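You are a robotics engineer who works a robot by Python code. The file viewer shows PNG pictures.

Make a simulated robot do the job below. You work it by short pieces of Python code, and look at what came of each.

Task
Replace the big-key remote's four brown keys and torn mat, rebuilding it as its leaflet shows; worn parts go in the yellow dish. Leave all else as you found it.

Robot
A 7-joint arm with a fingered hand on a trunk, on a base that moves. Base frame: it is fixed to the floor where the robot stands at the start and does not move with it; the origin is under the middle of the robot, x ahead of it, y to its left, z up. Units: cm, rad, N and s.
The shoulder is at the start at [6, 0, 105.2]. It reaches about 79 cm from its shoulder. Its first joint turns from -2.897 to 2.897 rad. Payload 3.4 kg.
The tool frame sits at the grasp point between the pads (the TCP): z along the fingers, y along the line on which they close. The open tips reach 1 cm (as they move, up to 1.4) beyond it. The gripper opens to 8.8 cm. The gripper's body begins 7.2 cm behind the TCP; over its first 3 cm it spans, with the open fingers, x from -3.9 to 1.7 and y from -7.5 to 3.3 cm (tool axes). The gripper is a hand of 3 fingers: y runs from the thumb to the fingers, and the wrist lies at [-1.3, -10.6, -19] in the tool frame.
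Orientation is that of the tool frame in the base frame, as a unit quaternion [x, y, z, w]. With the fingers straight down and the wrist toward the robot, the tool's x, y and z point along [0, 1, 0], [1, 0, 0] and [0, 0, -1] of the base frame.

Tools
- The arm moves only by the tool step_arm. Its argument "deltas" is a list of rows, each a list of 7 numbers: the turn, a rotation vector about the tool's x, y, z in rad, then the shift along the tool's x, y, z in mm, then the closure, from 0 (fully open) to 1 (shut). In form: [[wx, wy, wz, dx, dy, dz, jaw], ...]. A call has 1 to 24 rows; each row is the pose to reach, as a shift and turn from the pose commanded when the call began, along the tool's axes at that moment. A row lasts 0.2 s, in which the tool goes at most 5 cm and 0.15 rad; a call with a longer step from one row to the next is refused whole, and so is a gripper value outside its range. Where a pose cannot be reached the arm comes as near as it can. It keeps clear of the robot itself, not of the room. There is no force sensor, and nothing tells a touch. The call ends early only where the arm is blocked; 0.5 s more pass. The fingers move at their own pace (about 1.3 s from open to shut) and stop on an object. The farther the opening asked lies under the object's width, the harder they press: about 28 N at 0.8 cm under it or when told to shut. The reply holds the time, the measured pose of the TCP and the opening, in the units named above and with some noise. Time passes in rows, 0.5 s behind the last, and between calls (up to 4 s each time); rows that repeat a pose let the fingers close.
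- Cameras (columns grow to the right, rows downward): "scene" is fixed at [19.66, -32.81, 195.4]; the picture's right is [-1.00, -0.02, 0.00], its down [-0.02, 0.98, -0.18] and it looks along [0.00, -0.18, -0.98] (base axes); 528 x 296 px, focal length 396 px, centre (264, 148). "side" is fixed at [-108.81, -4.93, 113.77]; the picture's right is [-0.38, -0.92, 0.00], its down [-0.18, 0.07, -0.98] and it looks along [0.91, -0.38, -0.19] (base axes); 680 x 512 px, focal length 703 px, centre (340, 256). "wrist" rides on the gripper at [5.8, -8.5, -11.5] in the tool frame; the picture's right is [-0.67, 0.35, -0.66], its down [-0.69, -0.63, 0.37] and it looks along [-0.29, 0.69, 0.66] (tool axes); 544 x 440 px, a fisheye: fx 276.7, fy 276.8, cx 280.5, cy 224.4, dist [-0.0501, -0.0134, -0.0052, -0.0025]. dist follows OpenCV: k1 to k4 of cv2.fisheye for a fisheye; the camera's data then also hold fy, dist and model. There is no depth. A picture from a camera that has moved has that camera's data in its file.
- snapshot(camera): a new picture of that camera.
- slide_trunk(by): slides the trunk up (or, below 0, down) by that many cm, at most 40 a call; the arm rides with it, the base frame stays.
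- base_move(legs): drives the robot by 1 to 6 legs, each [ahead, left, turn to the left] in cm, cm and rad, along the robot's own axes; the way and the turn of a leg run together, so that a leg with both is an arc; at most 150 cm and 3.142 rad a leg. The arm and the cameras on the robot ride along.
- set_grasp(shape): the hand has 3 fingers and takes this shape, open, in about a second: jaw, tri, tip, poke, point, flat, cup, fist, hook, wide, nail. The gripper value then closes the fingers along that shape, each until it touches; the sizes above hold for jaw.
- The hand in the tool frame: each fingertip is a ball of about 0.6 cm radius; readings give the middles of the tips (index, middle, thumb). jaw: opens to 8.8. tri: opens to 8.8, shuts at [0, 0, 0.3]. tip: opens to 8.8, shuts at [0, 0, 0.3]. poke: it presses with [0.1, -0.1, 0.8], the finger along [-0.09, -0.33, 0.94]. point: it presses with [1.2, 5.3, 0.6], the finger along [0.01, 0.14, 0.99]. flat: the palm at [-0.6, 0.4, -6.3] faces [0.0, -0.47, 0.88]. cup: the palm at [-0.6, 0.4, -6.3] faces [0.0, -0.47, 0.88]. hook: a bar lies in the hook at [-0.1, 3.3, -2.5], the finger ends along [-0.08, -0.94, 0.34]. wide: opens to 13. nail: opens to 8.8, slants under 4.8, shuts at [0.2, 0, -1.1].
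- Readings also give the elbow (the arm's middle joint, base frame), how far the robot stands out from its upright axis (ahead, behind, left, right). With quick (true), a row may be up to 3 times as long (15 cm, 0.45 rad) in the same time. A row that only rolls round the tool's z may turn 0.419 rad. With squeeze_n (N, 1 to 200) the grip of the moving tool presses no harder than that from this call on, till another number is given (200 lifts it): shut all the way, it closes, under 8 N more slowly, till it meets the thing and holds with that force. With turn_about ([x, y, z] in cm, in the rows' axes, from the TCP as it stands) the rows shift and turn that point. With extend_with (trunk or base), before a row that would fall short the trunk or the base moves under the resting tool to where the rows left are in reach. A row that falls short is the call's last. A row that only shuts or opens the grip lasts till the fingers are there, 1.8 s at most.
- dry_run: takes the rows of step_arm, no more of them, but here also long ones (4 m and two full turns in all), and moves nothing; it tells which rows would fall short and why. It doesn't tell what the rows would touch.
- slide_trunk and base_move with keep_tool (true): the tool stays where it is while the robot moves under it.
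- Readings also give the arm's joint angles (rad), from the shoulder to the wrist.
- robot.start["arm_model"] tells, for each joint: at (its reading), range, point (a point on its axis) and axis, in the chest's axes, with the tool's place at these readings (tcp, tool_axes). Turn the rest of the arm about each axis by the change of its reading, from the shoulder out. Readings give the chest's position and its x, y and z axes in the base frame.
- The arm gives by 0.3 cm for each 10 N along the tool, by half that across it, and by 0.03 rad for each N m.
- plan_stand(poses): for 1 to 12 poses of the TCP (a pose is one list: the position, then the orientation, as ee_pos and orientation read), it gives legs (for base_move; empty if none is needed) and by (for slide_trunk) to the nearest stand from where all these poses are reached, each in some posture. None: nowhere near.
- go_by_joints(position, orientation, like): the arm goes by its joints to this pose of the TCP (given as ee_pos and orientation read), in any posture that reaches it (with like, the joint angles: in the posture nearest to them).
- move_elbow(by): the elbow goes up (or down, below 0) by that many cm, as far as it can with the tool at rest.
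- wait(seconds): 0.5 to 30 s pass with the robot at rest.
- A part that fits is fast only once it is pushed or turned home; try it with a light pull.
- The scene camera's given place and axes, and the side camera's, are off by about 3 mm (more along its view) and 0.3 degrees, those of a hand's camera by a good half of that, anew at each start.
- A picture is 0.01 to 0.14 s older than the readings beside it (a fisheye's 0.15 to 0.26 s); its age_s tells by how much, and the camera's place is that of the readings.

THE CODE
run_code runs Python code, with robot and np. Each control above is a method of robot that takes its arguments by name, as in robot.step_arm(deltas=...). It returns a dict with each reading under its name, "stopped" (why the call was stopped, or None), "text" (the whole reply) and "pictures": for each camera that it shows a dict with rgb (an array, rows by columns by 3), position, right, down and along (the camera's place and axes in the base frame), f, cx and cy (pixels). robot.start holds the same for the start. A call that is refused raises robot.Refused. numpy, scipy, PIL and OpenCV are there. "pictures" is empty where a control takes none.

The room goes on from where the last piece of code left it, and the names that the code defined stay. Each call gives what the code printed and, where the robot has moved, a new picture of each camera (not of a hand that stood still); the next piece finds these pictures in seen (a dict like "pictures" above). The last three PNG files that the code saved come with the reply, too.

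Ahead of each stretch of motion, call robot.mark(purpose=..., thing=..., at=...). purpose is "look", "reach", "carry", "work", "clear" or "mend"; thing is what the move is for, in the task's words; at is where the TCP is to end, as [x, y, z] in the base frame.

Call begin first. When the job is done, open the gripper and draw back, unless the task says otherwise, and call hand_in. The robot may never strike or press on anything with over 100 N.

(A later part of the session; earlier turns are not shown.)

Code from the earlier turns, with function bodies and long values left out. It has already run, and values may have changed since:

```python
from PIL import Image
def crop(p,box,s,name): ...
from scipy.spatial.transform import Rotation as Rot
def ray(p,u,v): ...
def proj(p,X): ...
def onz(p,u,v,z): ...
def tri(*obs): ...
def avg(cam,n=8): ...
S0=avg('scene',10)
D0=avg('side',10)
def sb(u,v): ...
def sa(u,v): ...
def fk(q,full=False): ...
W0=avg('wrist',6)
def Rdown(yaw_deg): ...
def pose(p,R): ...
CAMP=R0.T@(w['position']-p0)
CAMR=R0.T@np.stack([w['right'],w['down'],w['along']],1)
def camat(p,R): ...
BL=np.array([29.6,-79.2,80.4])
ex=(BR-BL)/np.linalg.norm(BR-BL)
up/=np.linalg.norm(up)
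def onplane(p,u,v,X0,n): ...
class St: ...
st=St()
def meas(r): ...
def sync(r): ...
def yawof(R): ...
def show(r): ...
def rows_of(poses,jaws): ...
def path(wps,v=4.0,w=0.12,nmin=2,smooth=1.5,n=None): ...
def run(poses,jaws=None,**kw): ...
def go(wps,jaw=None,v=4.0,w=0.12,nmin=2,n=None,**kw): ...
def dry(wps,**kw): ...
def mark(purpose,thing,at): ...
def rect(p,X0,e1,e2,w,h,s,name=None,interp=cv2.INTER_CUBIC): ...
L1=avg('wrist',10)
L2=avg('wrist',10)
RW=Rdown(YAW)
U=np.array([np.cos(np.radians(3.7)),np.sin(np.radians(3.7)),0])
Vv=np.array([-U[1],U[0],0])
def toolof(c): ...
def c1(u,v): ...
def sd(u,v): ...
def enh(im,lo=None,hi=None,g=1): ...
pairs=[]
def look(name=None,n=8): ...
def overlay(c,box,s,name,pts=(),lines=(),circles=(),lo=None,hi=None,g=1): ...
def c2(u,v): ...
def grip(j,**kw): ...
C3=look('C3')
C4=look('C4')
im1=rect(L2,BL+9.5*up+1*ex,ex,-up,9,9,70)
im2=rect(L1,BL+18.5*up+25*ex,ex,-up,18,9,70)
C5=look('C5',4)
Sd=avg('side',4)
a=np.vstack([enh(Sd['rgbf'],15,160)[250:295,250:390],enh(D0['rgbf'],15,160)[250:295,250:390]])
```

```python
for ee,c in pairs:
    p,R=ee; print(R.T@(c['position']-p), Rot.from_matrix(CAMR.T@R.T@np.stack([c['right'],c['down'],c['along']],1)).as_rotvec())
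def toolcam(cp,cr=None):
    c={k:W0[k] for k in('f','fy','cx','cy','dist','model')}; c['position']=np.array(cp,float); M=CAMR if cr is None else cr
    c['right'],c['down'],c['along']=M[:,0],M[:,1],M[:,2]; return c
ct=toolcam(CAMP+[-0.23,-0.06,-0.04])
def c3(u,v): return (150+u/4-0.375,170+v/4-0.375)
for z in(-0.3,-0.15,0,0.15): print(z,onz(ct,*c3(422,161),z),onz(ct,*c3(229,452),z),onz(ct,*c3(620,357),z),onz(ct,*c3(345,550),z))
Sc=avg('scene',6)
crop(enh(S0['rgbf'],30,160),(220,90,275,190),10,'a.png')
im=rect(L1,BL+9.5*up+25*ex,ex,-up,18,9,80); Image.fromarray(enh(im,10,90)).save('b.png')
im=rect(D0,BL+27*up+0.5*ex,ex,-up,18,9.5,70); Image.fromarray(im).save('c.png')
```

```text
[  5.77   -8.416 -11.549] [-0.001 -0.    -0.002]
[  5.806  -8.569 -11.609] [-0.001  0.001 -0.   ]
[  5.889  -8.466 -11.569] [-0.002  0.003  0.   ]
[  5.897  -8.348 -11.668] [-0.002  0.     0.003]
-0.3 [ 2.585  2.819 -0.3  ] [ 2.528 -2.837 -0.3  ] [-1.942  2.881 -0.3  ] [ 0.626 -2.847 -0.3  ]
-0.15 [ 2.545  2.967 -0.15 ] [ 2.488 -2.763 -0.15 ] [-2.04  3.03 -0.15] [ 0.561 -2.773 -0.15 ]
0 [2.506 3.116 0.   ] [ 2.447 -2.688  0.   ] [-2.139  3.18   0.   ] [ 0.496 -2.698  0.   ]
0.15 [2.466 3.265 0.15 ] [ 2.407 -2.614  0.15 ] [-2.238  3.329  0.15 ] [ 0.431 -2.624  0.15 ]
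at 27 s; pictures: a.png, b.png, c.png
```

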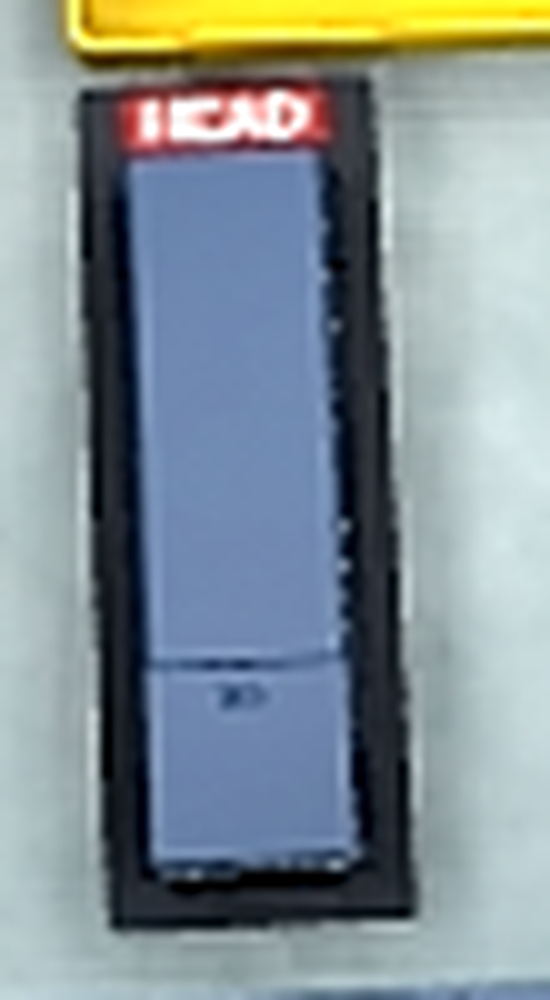

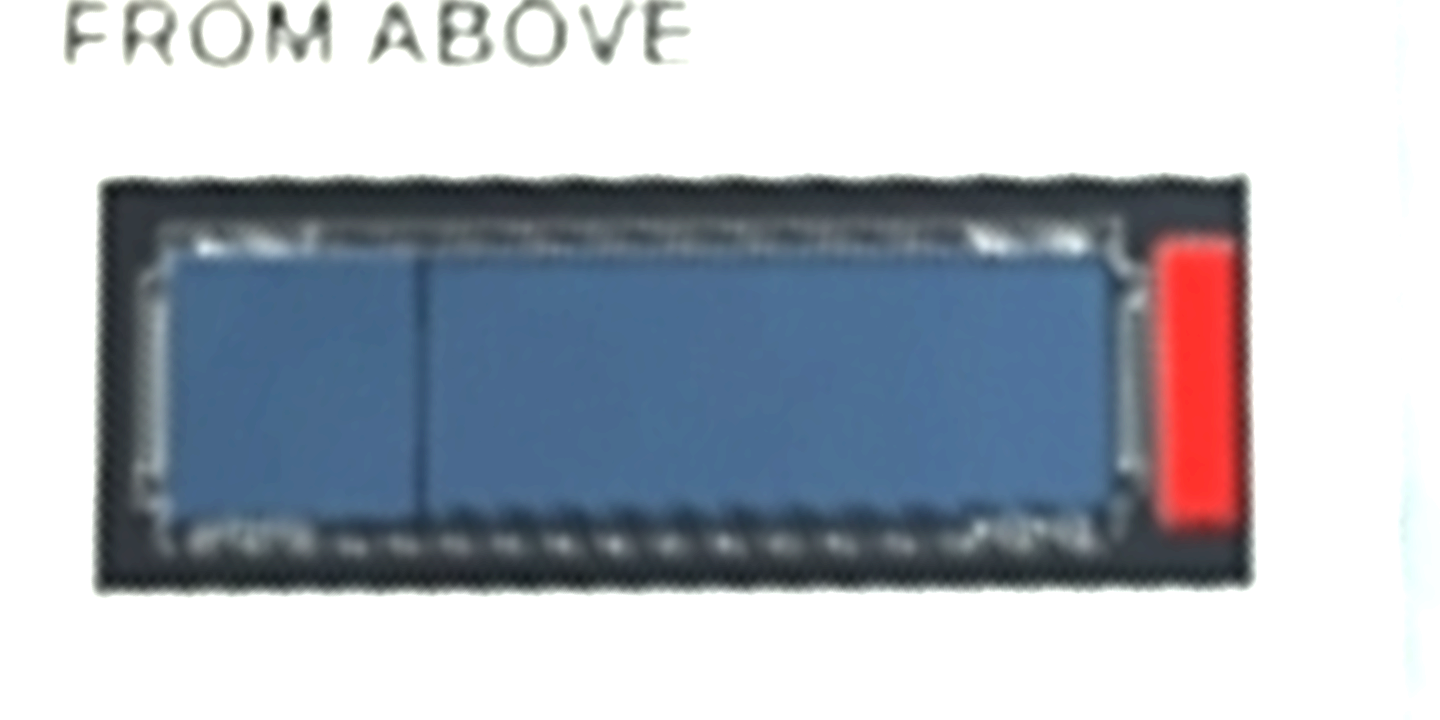

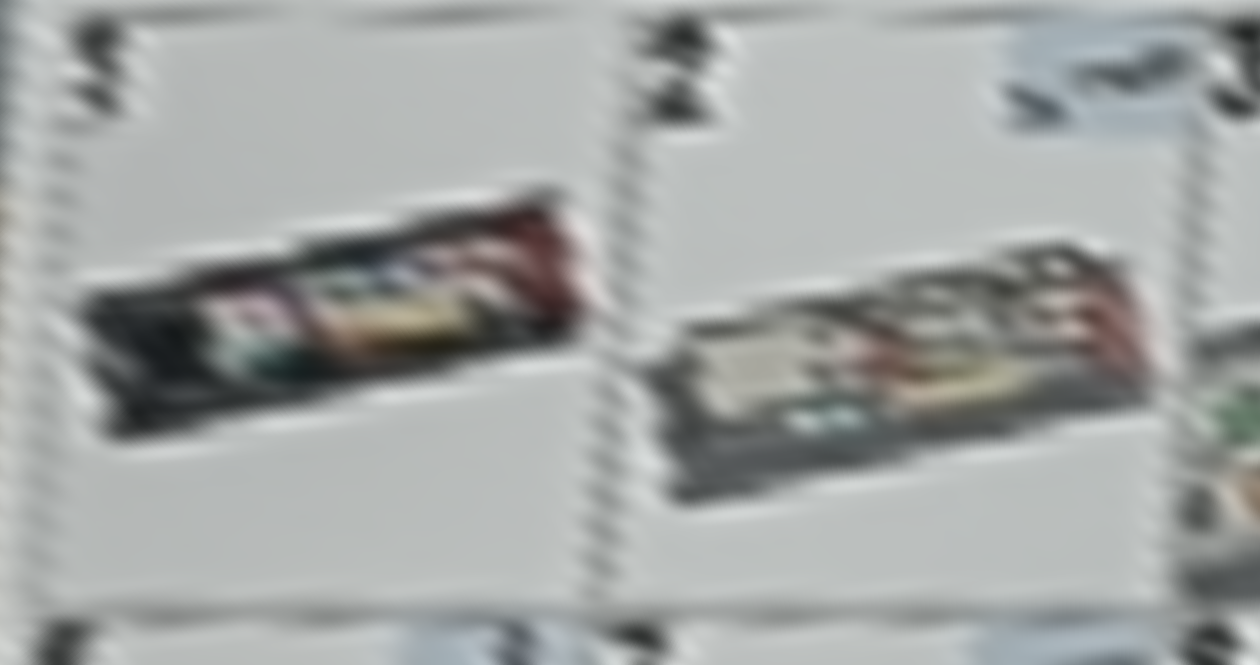

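```python
mark('mend','battery cover of the big-key remote',[25.2,-48.1,84.3])
x0=np.array([25.25,-48.08,0])
run([(x0+[0,0,84.0],RW),(x0+[0,0,84.0],RW),(x0+[0,0,84.15],RW),(x0+[0,0,84.3],RW)],[0.55,0.3,0.3,0.3])
r=grip(0.55,squeeze_n=10)
C6=look('C6',3)
mark('work','battery cover of the big-key remote',x0+[0,0,85.0])
go([(st.p+[0,0,0.7],None)],n=3)
C7=look('C7',4); Sd=avg('side',4)
crop(enh(C6['rgbf'],10,160),(150,170,370,390),4,'c.png')
crop(enh(C7['rgbf'],10,160),(150,170,370,390),4,'a.png')
crop(enh(Sd['rgbf'],15,160),(250,240,390,295),9,'b.png')
```

```text
t 29.2 p [ 25.18 -48.17  84.1 ] err [-0.07 -0.09 -0.2 ] rerr [-0.003  0.003  0.004] yaw -176.5 w 6.34 stop None q [-0.703, 0.332, -0.056, 2.302, -0.595, 1.009, 2.646] chest [16.53, -17.09, 105.02]
t 30.6 p [ 25.12 -48.08  84.23] err [-0.13  0.   -0.07] rerr [-0.004  0.001  0.004] yaw -176.5 w 5.34 stop None q [-0.702, 0.33, -0.058, 2.304, -0.597, 1.009, 2.646] chest [16.5, -17.09, 105.02]
cam-tool [ 24.977 -48.04   84.158] err [-0.273  0.04  -0.142] rot [-0.004  0.002  0.004] tips [[0.46, 3.3, 0.25], [-0.9, 3.41, 0.25], [0.02, -3.32, 0.28]]
t 34.2 p [ 25.08 -48.02  84.67] err [-0.17  0.06 -0.33] rerr [-0.007  0.001  0.001] yaw -176.4 w 5.38 stop None q [-0.702, 0.312, -0.056, 2.306, -0.592, 1.025, 2.635] chest [16.51, -17.1, 105.02]
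cam-tool [ 25.117 -48.146  84.731] err [-0.133 -0.066 -0.269] rot [-0.002  0.     0.005] tips [[0.41, 3.36, 0.43], [-0.9, 3.41, 0.25], [0.02, -3.32, 0.28]]
at 41 s; pictures: scene, wrist, side, c.png, a.png, b.png
```

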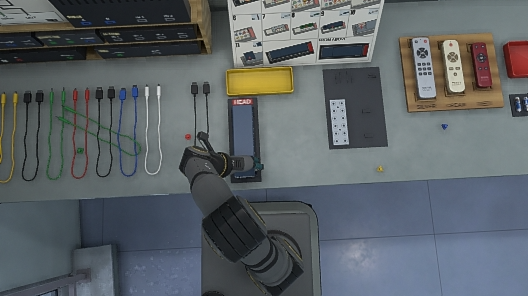

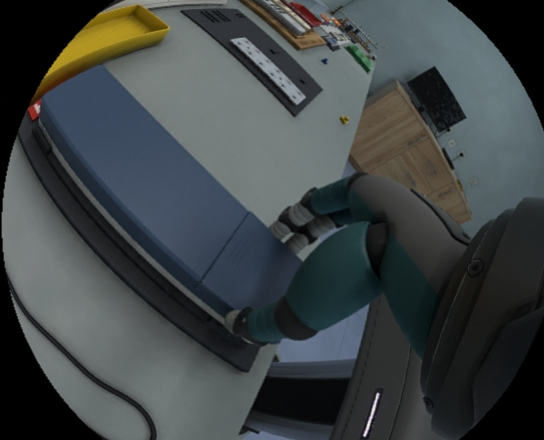

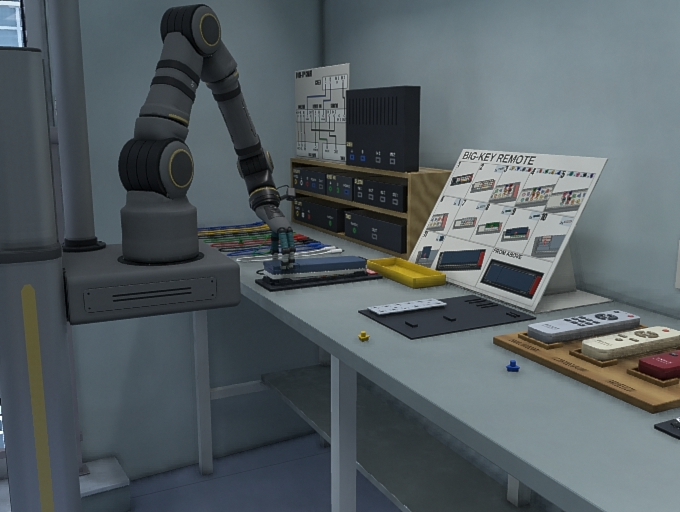

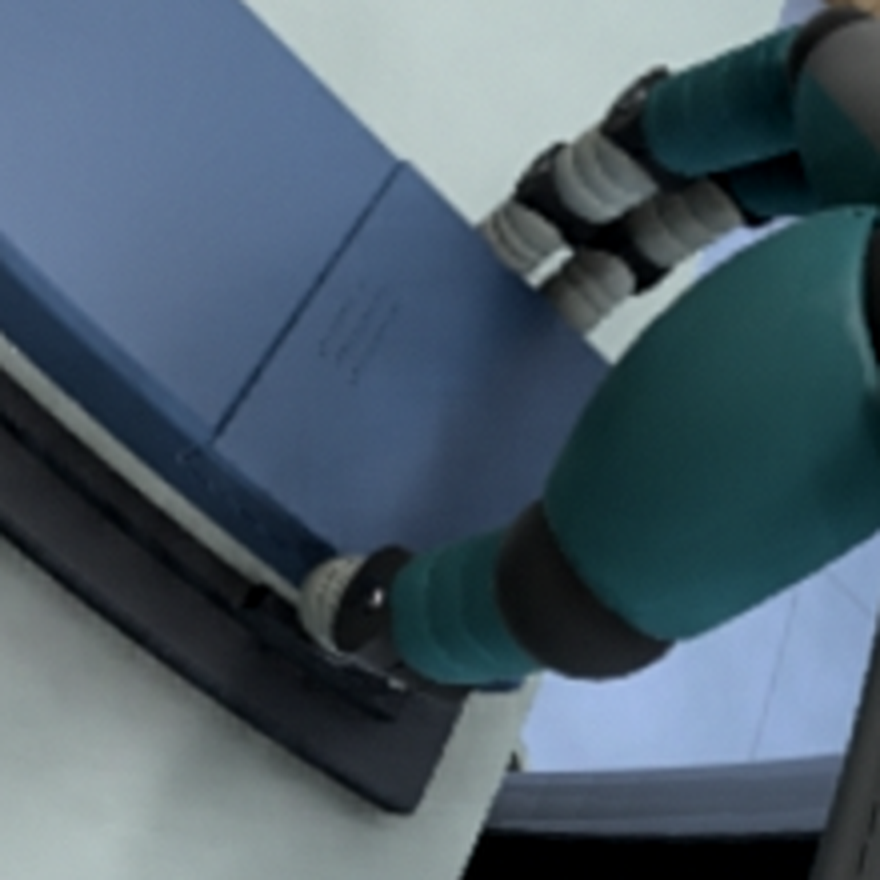

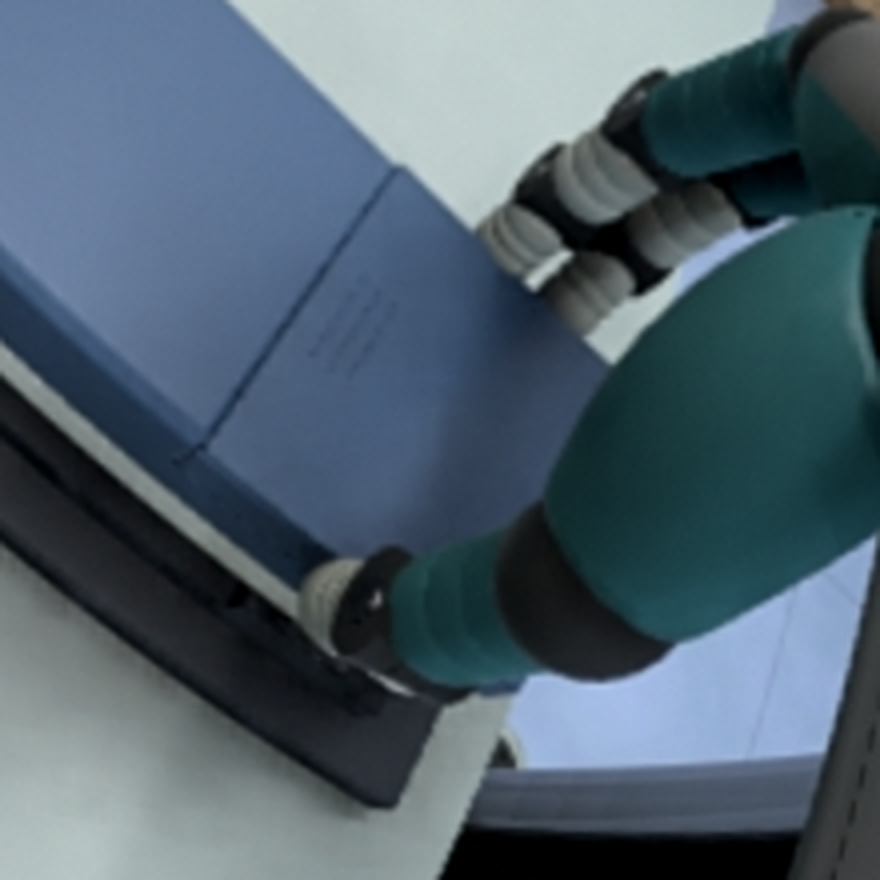

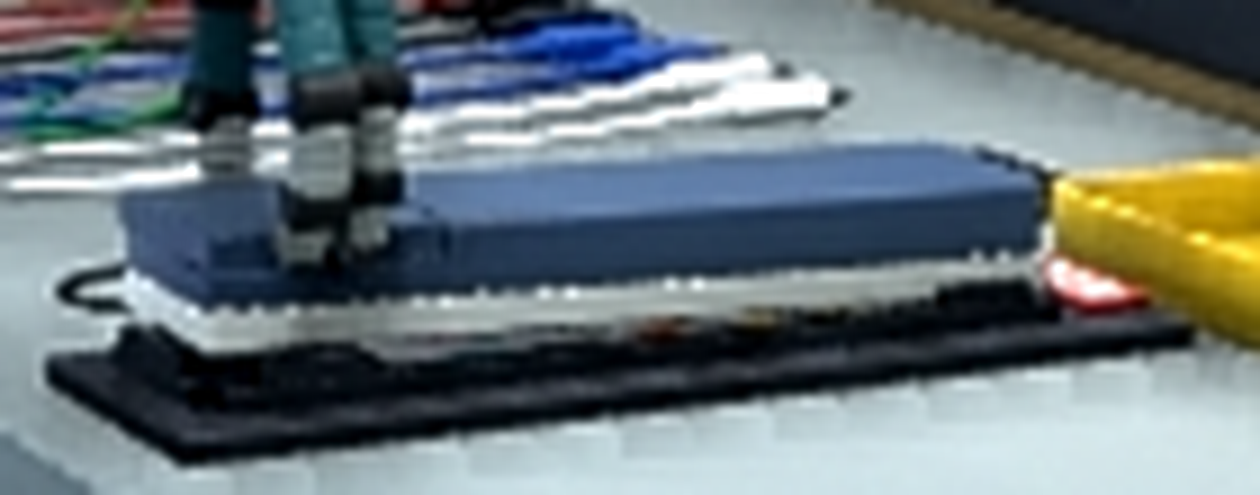

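```python
mark('work','battery cover of the big-key remote',x0+[-0.35,0,84.25])
run([(x0+[0,0,84.6],RW),(x0+[0,0,84.25],RW),(x0+[0,0,84.2],RW),(x0-0.18*U+[0,0,84.2],RW),(x0-0.35*U+[0,0,84.2],RW)],0.55,squeeze_n=22)
C8=look('C8',3); Sd=avg('side',3); Sc=avg('scene',3)
crop(enh(C8['rgbf'],10,160),(150,170,370,390),4,'a.png')
a=np.vstack([enh(Sd['rgbf'],15,160)[250:295,250:390],enh(D0['rgbf'],15,160)[250:295,250:390]])
crop(a,(0,0,140,90),9,'b.png')
a=np.hstack([enh(Sc['rgbf'],30,160)[90:190,220:275],enh(S0['rgbf'],30,160)[90:190,220:275]])
crop(a,(0,0,110,100),9,'c.png')
```

```text
t 43.2 p [ 24.91 -48.2   84.24] err [ 0.009 -0.097  0.04 ] rerr [-0.003  0.003  0.004] yaw -176.5 w 4.95 stop None q [-0.698, 0.332, -0.061, 2.307, -0.602, 1.0, 2.644] chest [16.54, -17.06, 105.03]
cam-tool [ 24.947 -48.132  84.016] err [ 0.046 -0.029 -0.184] rot [-0.002  0.002  0.005] tips [[0.4, 3.18, 0.38], [-0.95, 3.29, 0.4], [-0.09, -3.24, 0.34]]
at 47 s; pictures: scene, wrist, side, a.png, b.png, c.png
```

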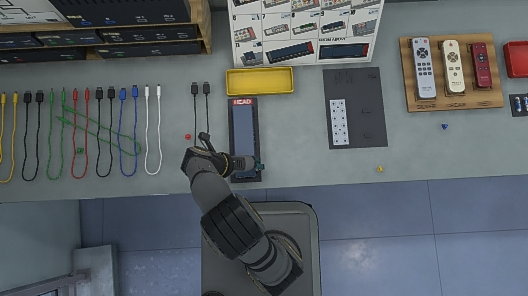

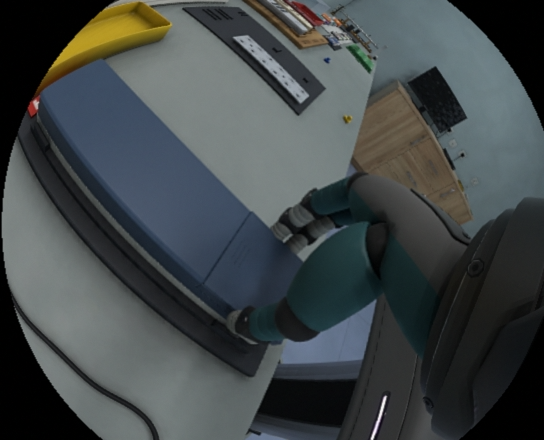

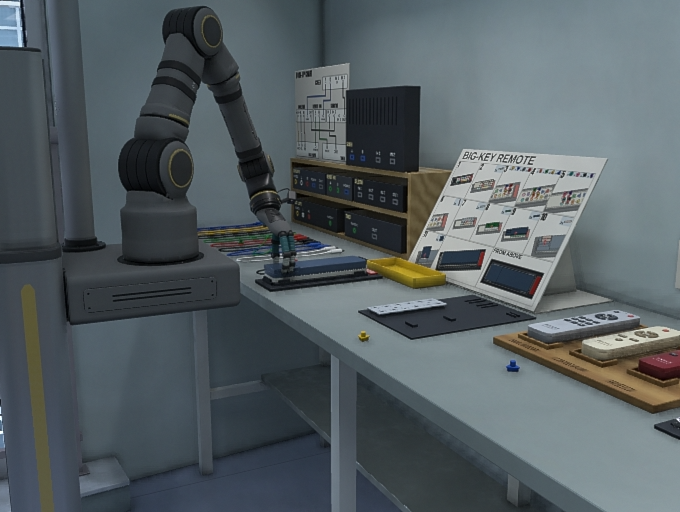

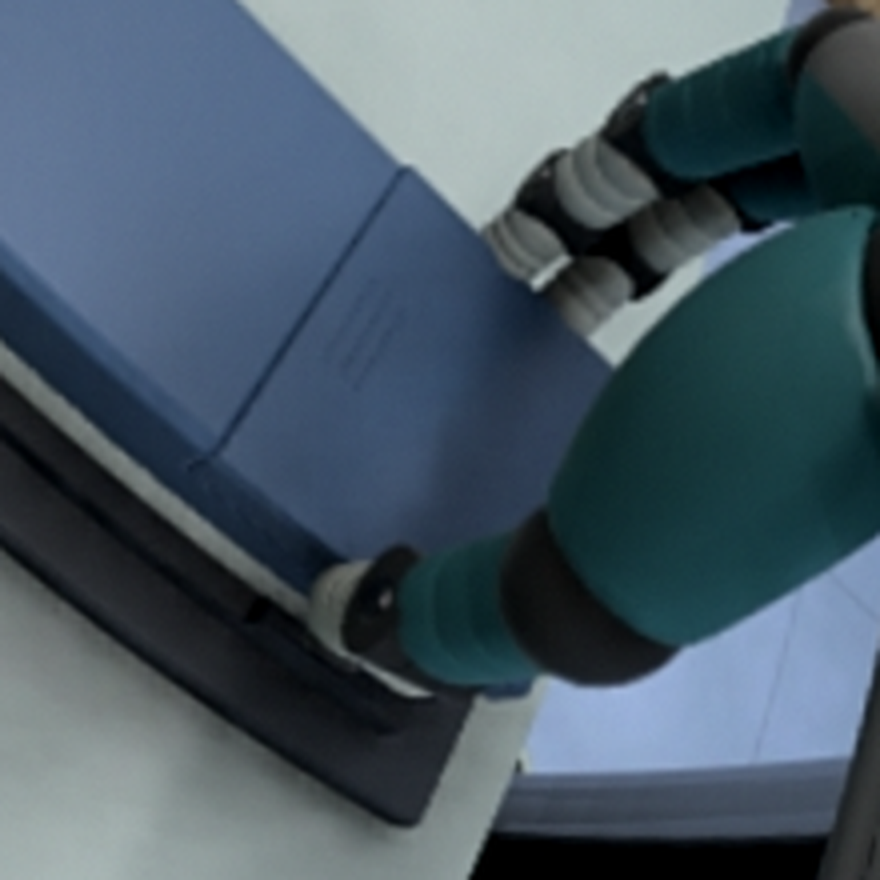

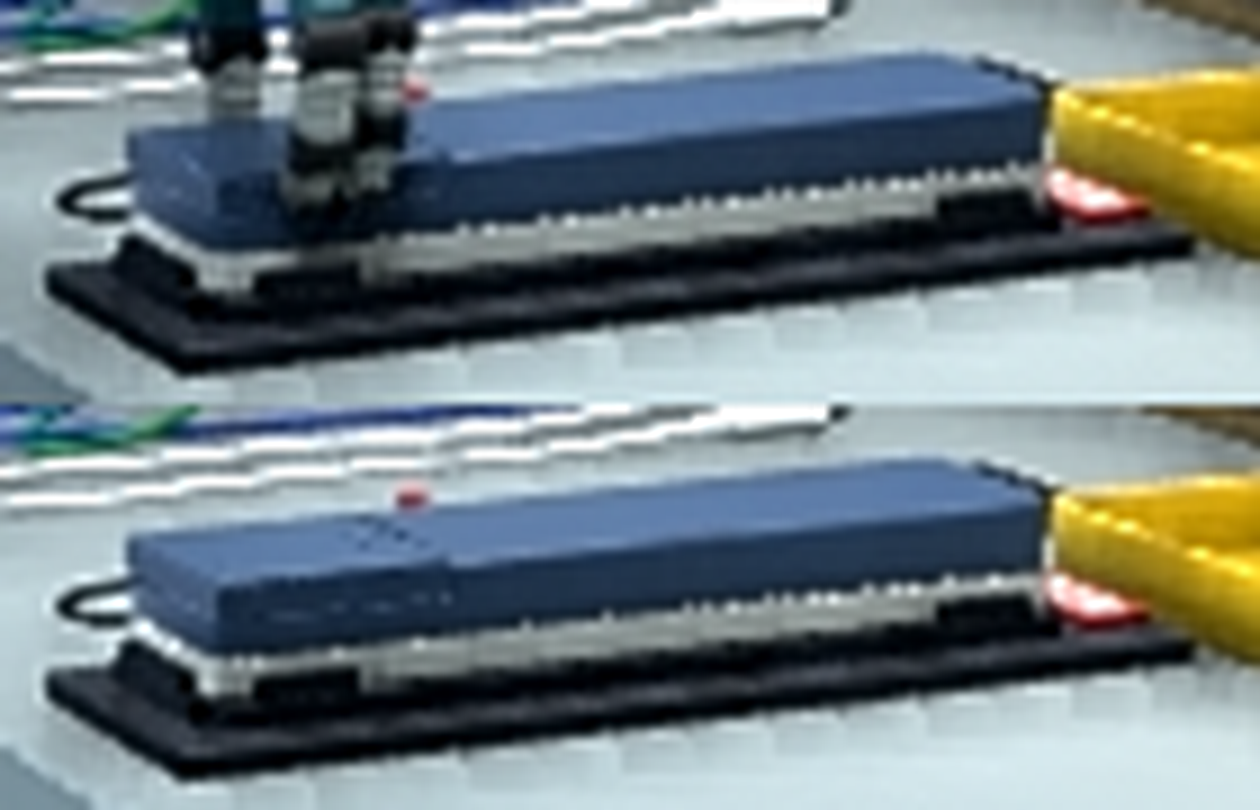

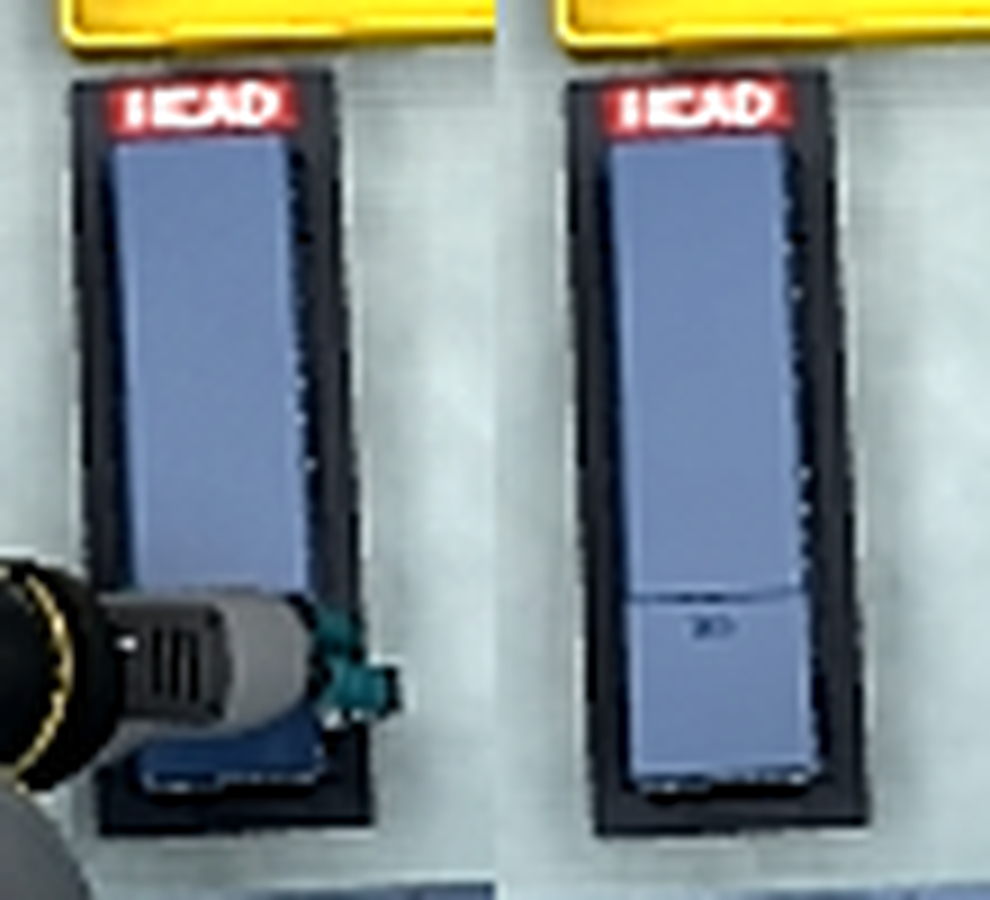

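```python
mark('work','battery cover of the big-key remote',x0-0.4*U+[0,0,84.85])
go([(x0-0.42*U+[0,0,84.85],None)],n=4)
C9=look('C9',3); Sd=avg('side',3)
crop(enh(C9['rgbf'],10,160),(150,170,370,390),4,'a.png')
a=np.vstack([enh(Sd['rgbf'],15,160)[245:295,250:390],enh(D0['rgbf'],15,160)[250:295,250:390]])
crop(a,(0,0,140,95),9,'b.png')
```

```text
t 48.1 p [ 24.83 -48.14  84.57] err [-0.001 -0.033 -0.28 ] rerr [-0.003  0.003  0.001] yaw -176.4 w 4.78 stop None q [-0.696, 0.309, -0.063, 2.313, -0.599, 1.014, 2.63] chest [16.53, -17.1, 105.02]
cam-tool [ 24.778 -48.184  84.553] err [-0.053 -0.077 -0.297] rot [-0.003  0.001  0.003] tips [[0.57, 3.21, 0.46], [-0.9, 3.18, 0.39], [-0.02, -3.38, 0.31]]
at 53 s; pictures: scene, wrist, side, a.png, b.png
```

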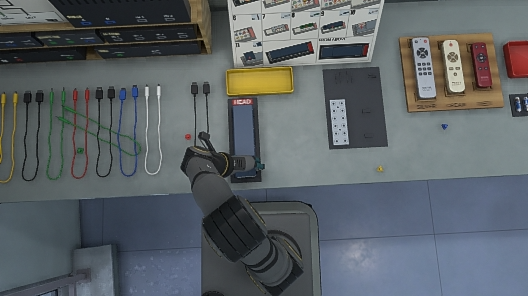

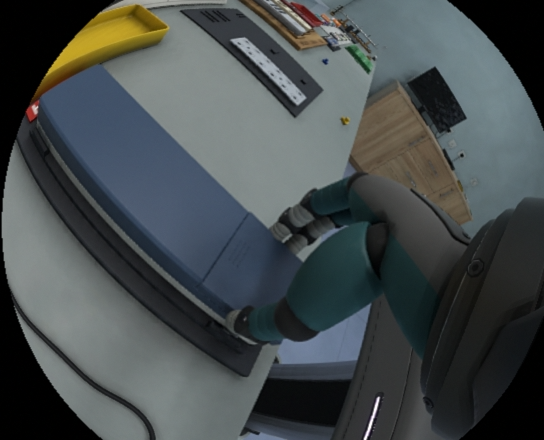

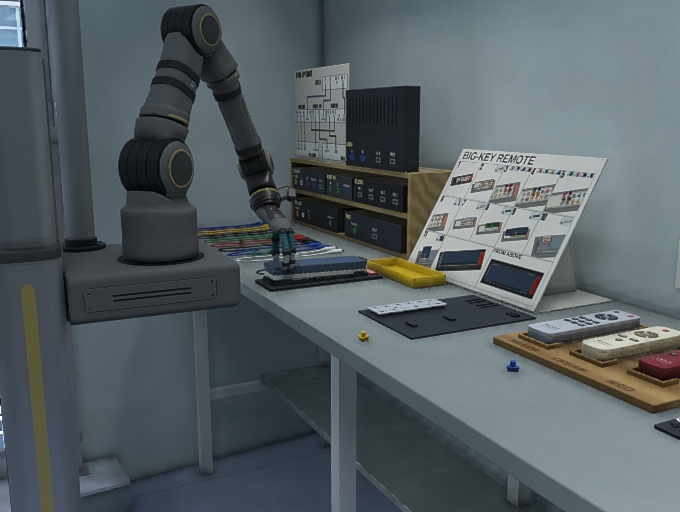

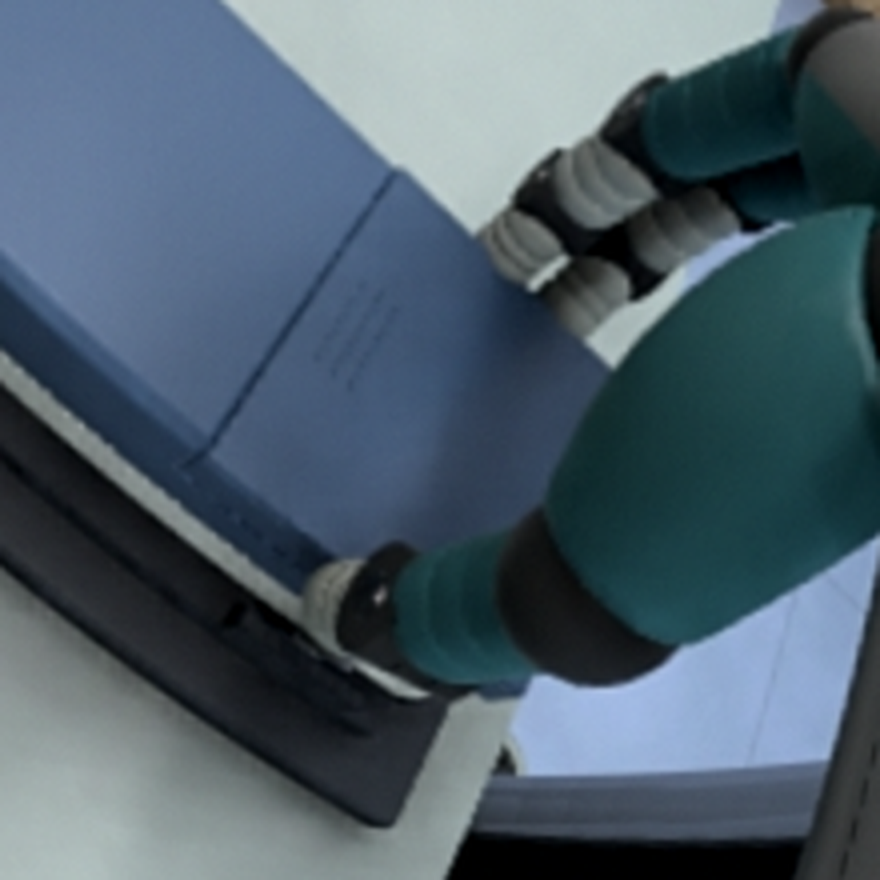

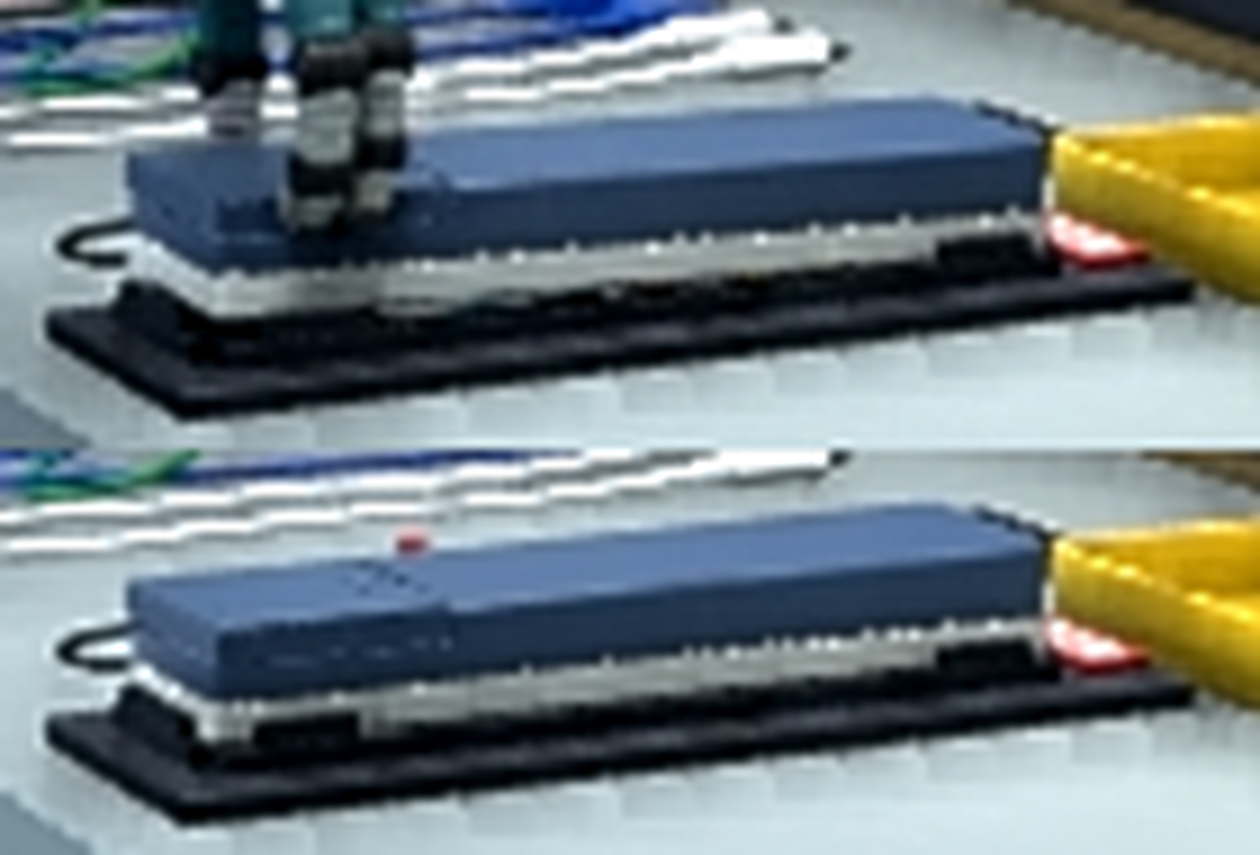

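```python
mark('work','battery cover of the big-key remote',x0+0.5*Vv+[0,0,84.1])
run([(x0-0.1*U+[0,0,84.75],RW),(x0+[0,0,84.45],RW),(x0+[0,0,84.15],RW),(x0+0.2*Vv+[0,0,84.12],RW),(x0+0.4*Vv+[0,0,84.12],RW),(x0+0.55*Vv+[0,0,84.12],RW)],0.55,squeeze_n=16)
C10=look('C10',3); Sd=avg('side',3)
crop(enh(C10['rgbf'],10,160),(150,170,370,390),4,'a.png')
a=np.vstack([enh(Sd['rgbf'],15,160)[245:295,250:390],enh(D0['rgbf'],15,160)[250:295,250:390]])
crop(a,(0,0,140,95),9,'b.png')
```

```text
t 55.9 p [ 25.24 -47.57  84.15] err [ 0.025 -0.039  0.03 ] rerr [-0.004  0.001  0.001] yaw -176.4 w 5.06 stop None q [-0.712, 0.326, -0.052, 2.316, -0.593, 1.005, 2.658] chest [16.54, -17.08, 105.02]
cam-tool [ 25.167 -47.716  84.153] err [-0.047 -0.185  0.033] rot [-0.004  0.001  0.003] tips [[0.46, 3.2, 0.3], [-0.81, 3.25, 0.41], [-0.02, -3.38, 0.31]]
at 61 s; pictures: scene, wrist, side, a.png, b.png
```

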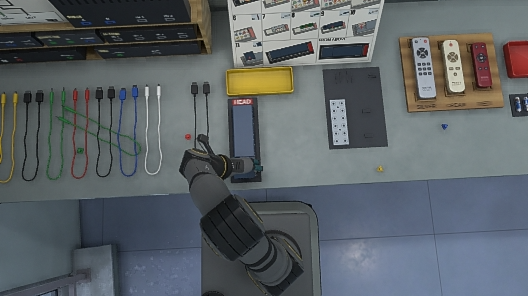

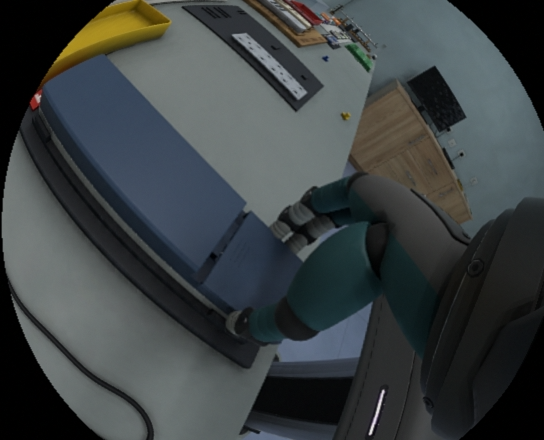

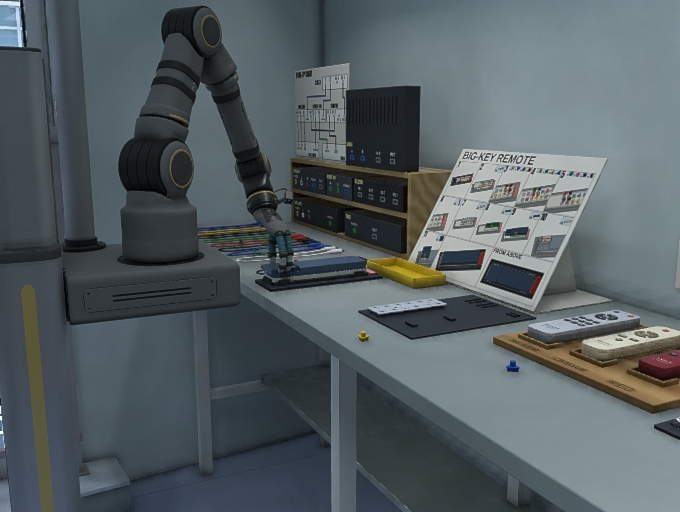

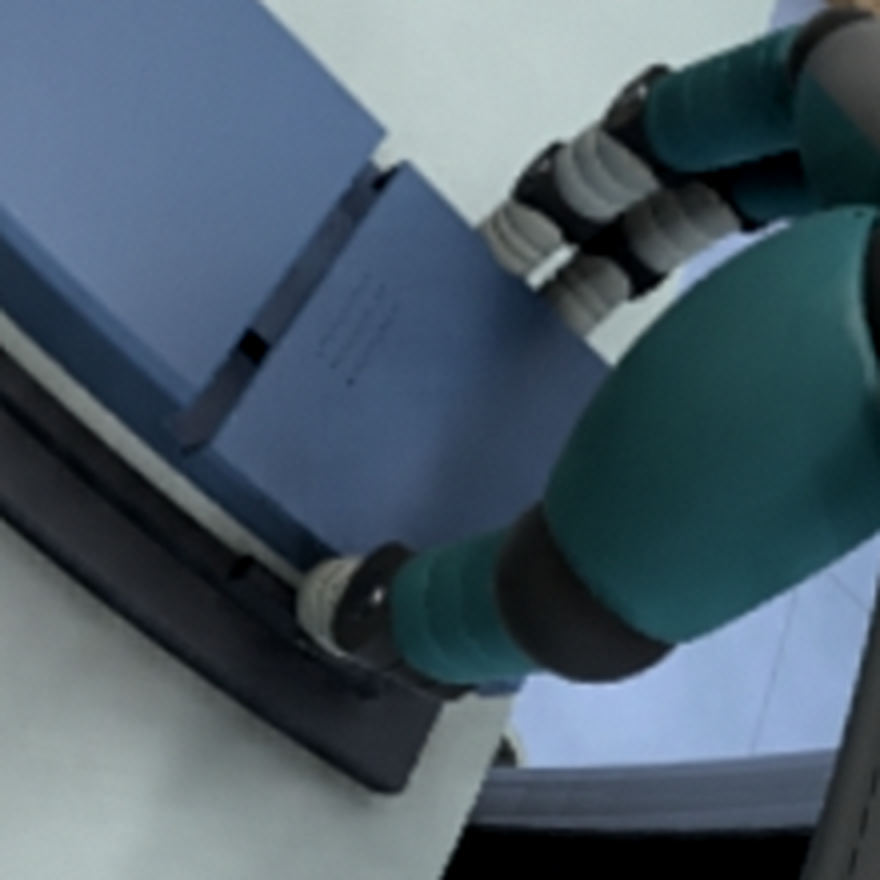

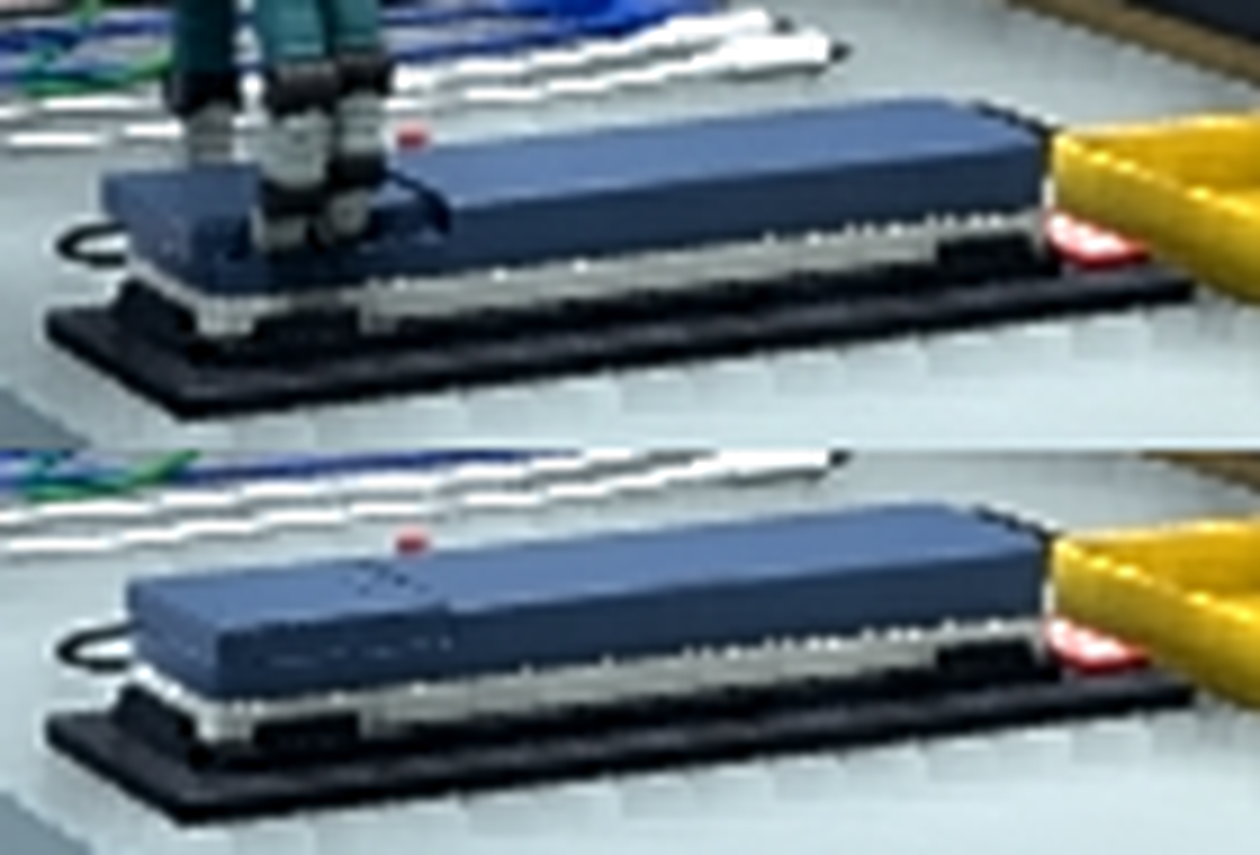

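```python
mark('work','battery cover of the big-key remote',x0+1.1*Vv+[0,0,84.25])
go([(x0+1.1*Vv+[0,0,84.25],None)],n=3)
C11=look('C11',3); Sd=avg('side',3)
crop(enh(C11['rgbf'],10,160),(150,170,370,390),5,'a.png')
a=np.vstack([enh(Sd['rgbf'],15,160)[245:295,250:390],enh(D0['rgbf'],15,160)[250:295,250:390]])
crop(a,(0,0,140,95),9,'b.png')
```

```text
t 62.9 p [ 25.14 -47.05  84.13] err [-0.039 -0.068 -0.12 ] rerr [-0.004  0.001  0.001] yaw -176.4 w 5.11 stop None q [-0.717, 0.316, -0.051, 2.335, -0.593, 1.002, 2.669] chest [16.53, -17.09, 105.02]
cam-tool [ 25.229 -47.099  84.036] err [ 0.05  -0.116 -0.214] rot [-0.005  0.001  0.005] tips [[0.46, 3.2, 0.3], [-0.85, 3.23, 0.22], [-0.02, -3.38, 0.31]]
at 68 s; pictures: scene, wrist, side, a.png, b.png
```

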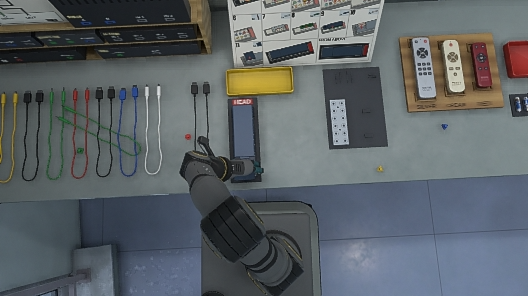

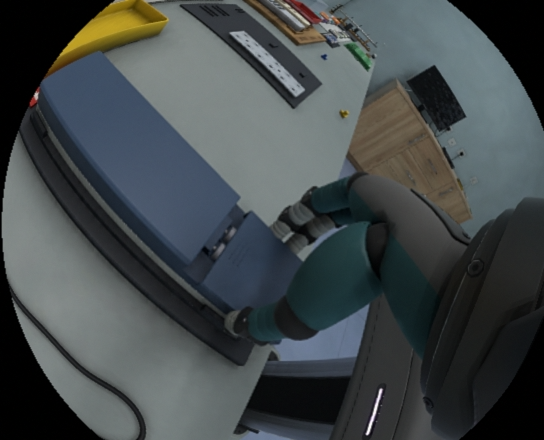

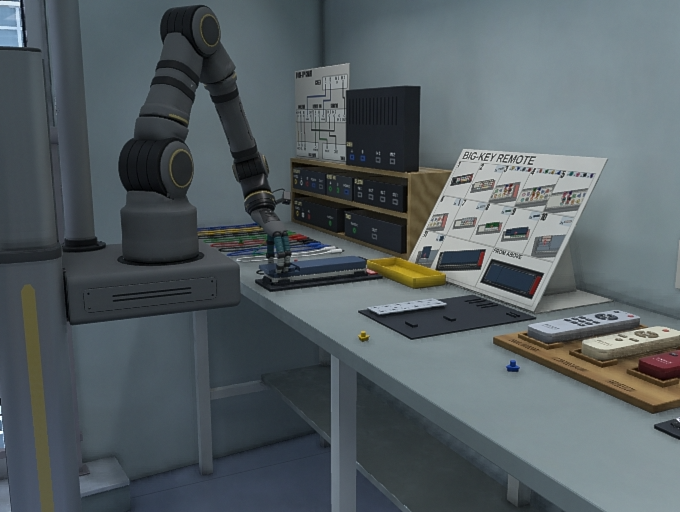

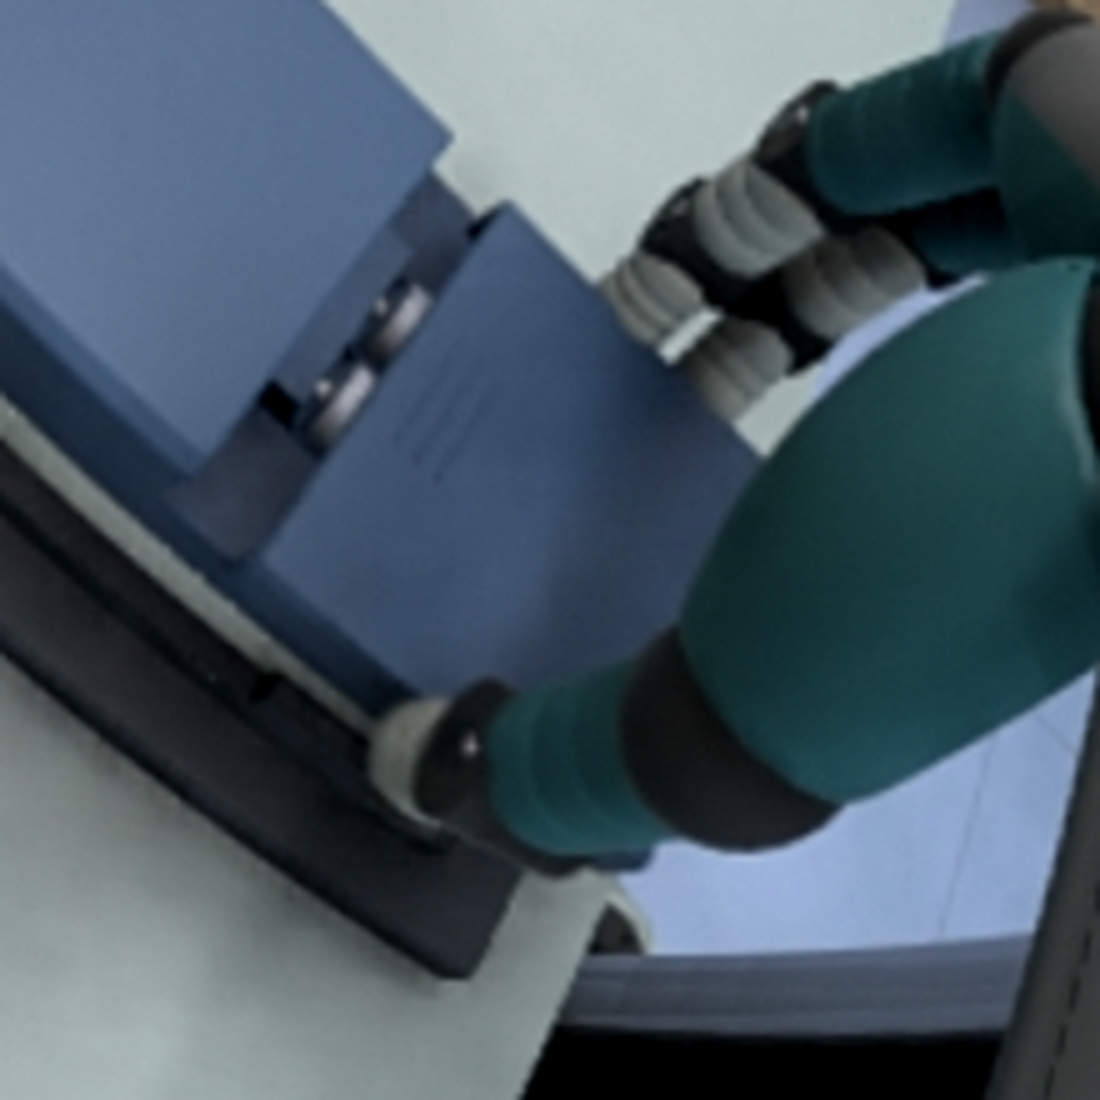

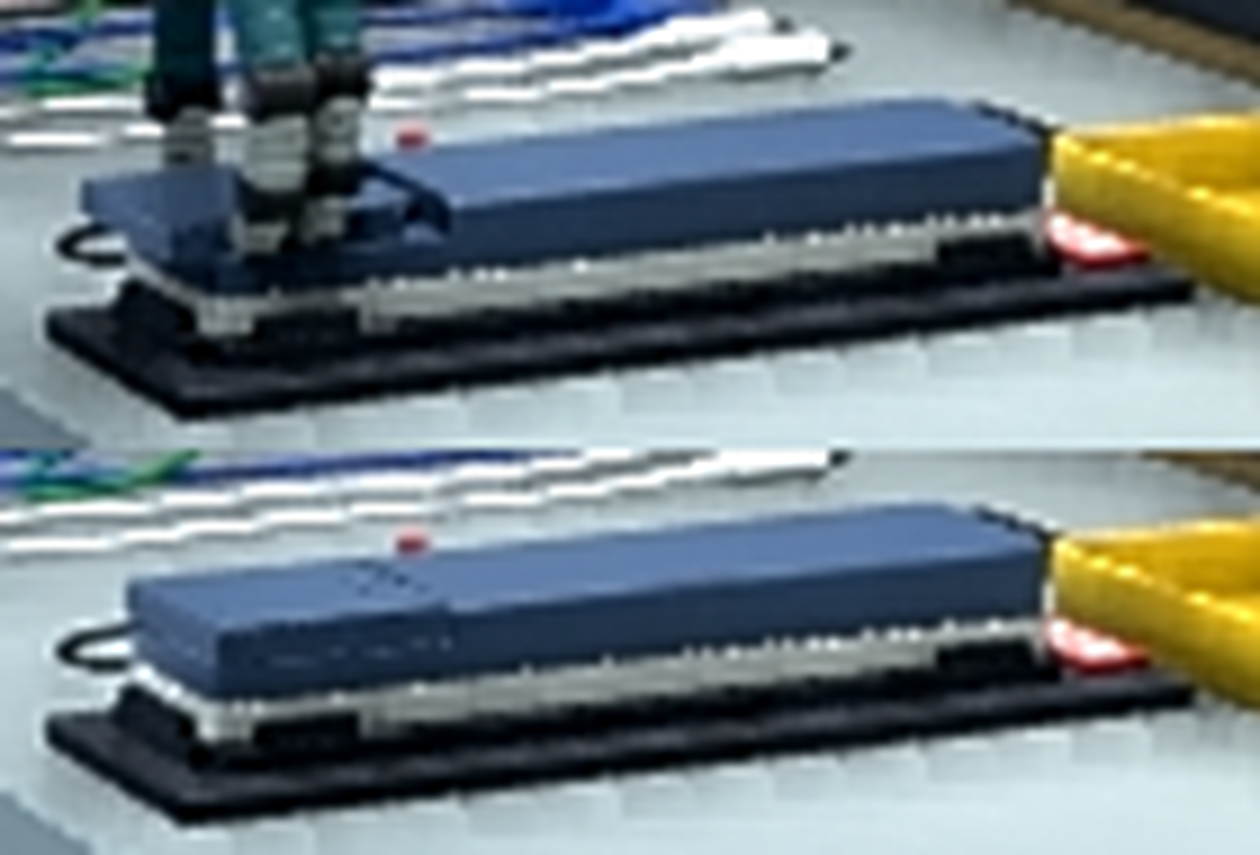

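```python
mark('carry','battery cover of the big-key remote',x0+1.3*Vv+[0,0,84.9])
go([(x0+1.3*Vv+[0,0,84.9],None)],n=3)
C12=look('C12',3); Sd=avg('side',3)
crop(enh(C12['rgbf'],10,160),(150,170,370,390),5,'a.png')
a=np.vstack([enh(Sd['rgbf'],15,160)[245:295,250:390],enh(D0['rgbf'],15,160)[250:295,250:390]])
crop(a,(0,0,140,95),9,'b.png')
```

```text
t 70.1 p [ 25.18 -46.81  84.9 ] err [ 0.014 -0.027  0.   ] rerr [-0.003  0.003  0.001] yaw -176.4 w 5.19 stop None q [-0.719, 0.281, -0.047, 2.346, -0.583, 1.025, 2.656] chest [16.53, -17.09, 105.02]
cam-tool [ 25.22  -46.837  84.741] err [ 0.054 -0.055 -0.159] rot [-0.004 -0.001  0.005] tips [[0.46, 3.2, 0.3], [-0.85, 3.23, 0.22], [-0.02, -3.38, 0.31]]
at 70 s; pictures: scene, wrist, side, a.png, b.png
```

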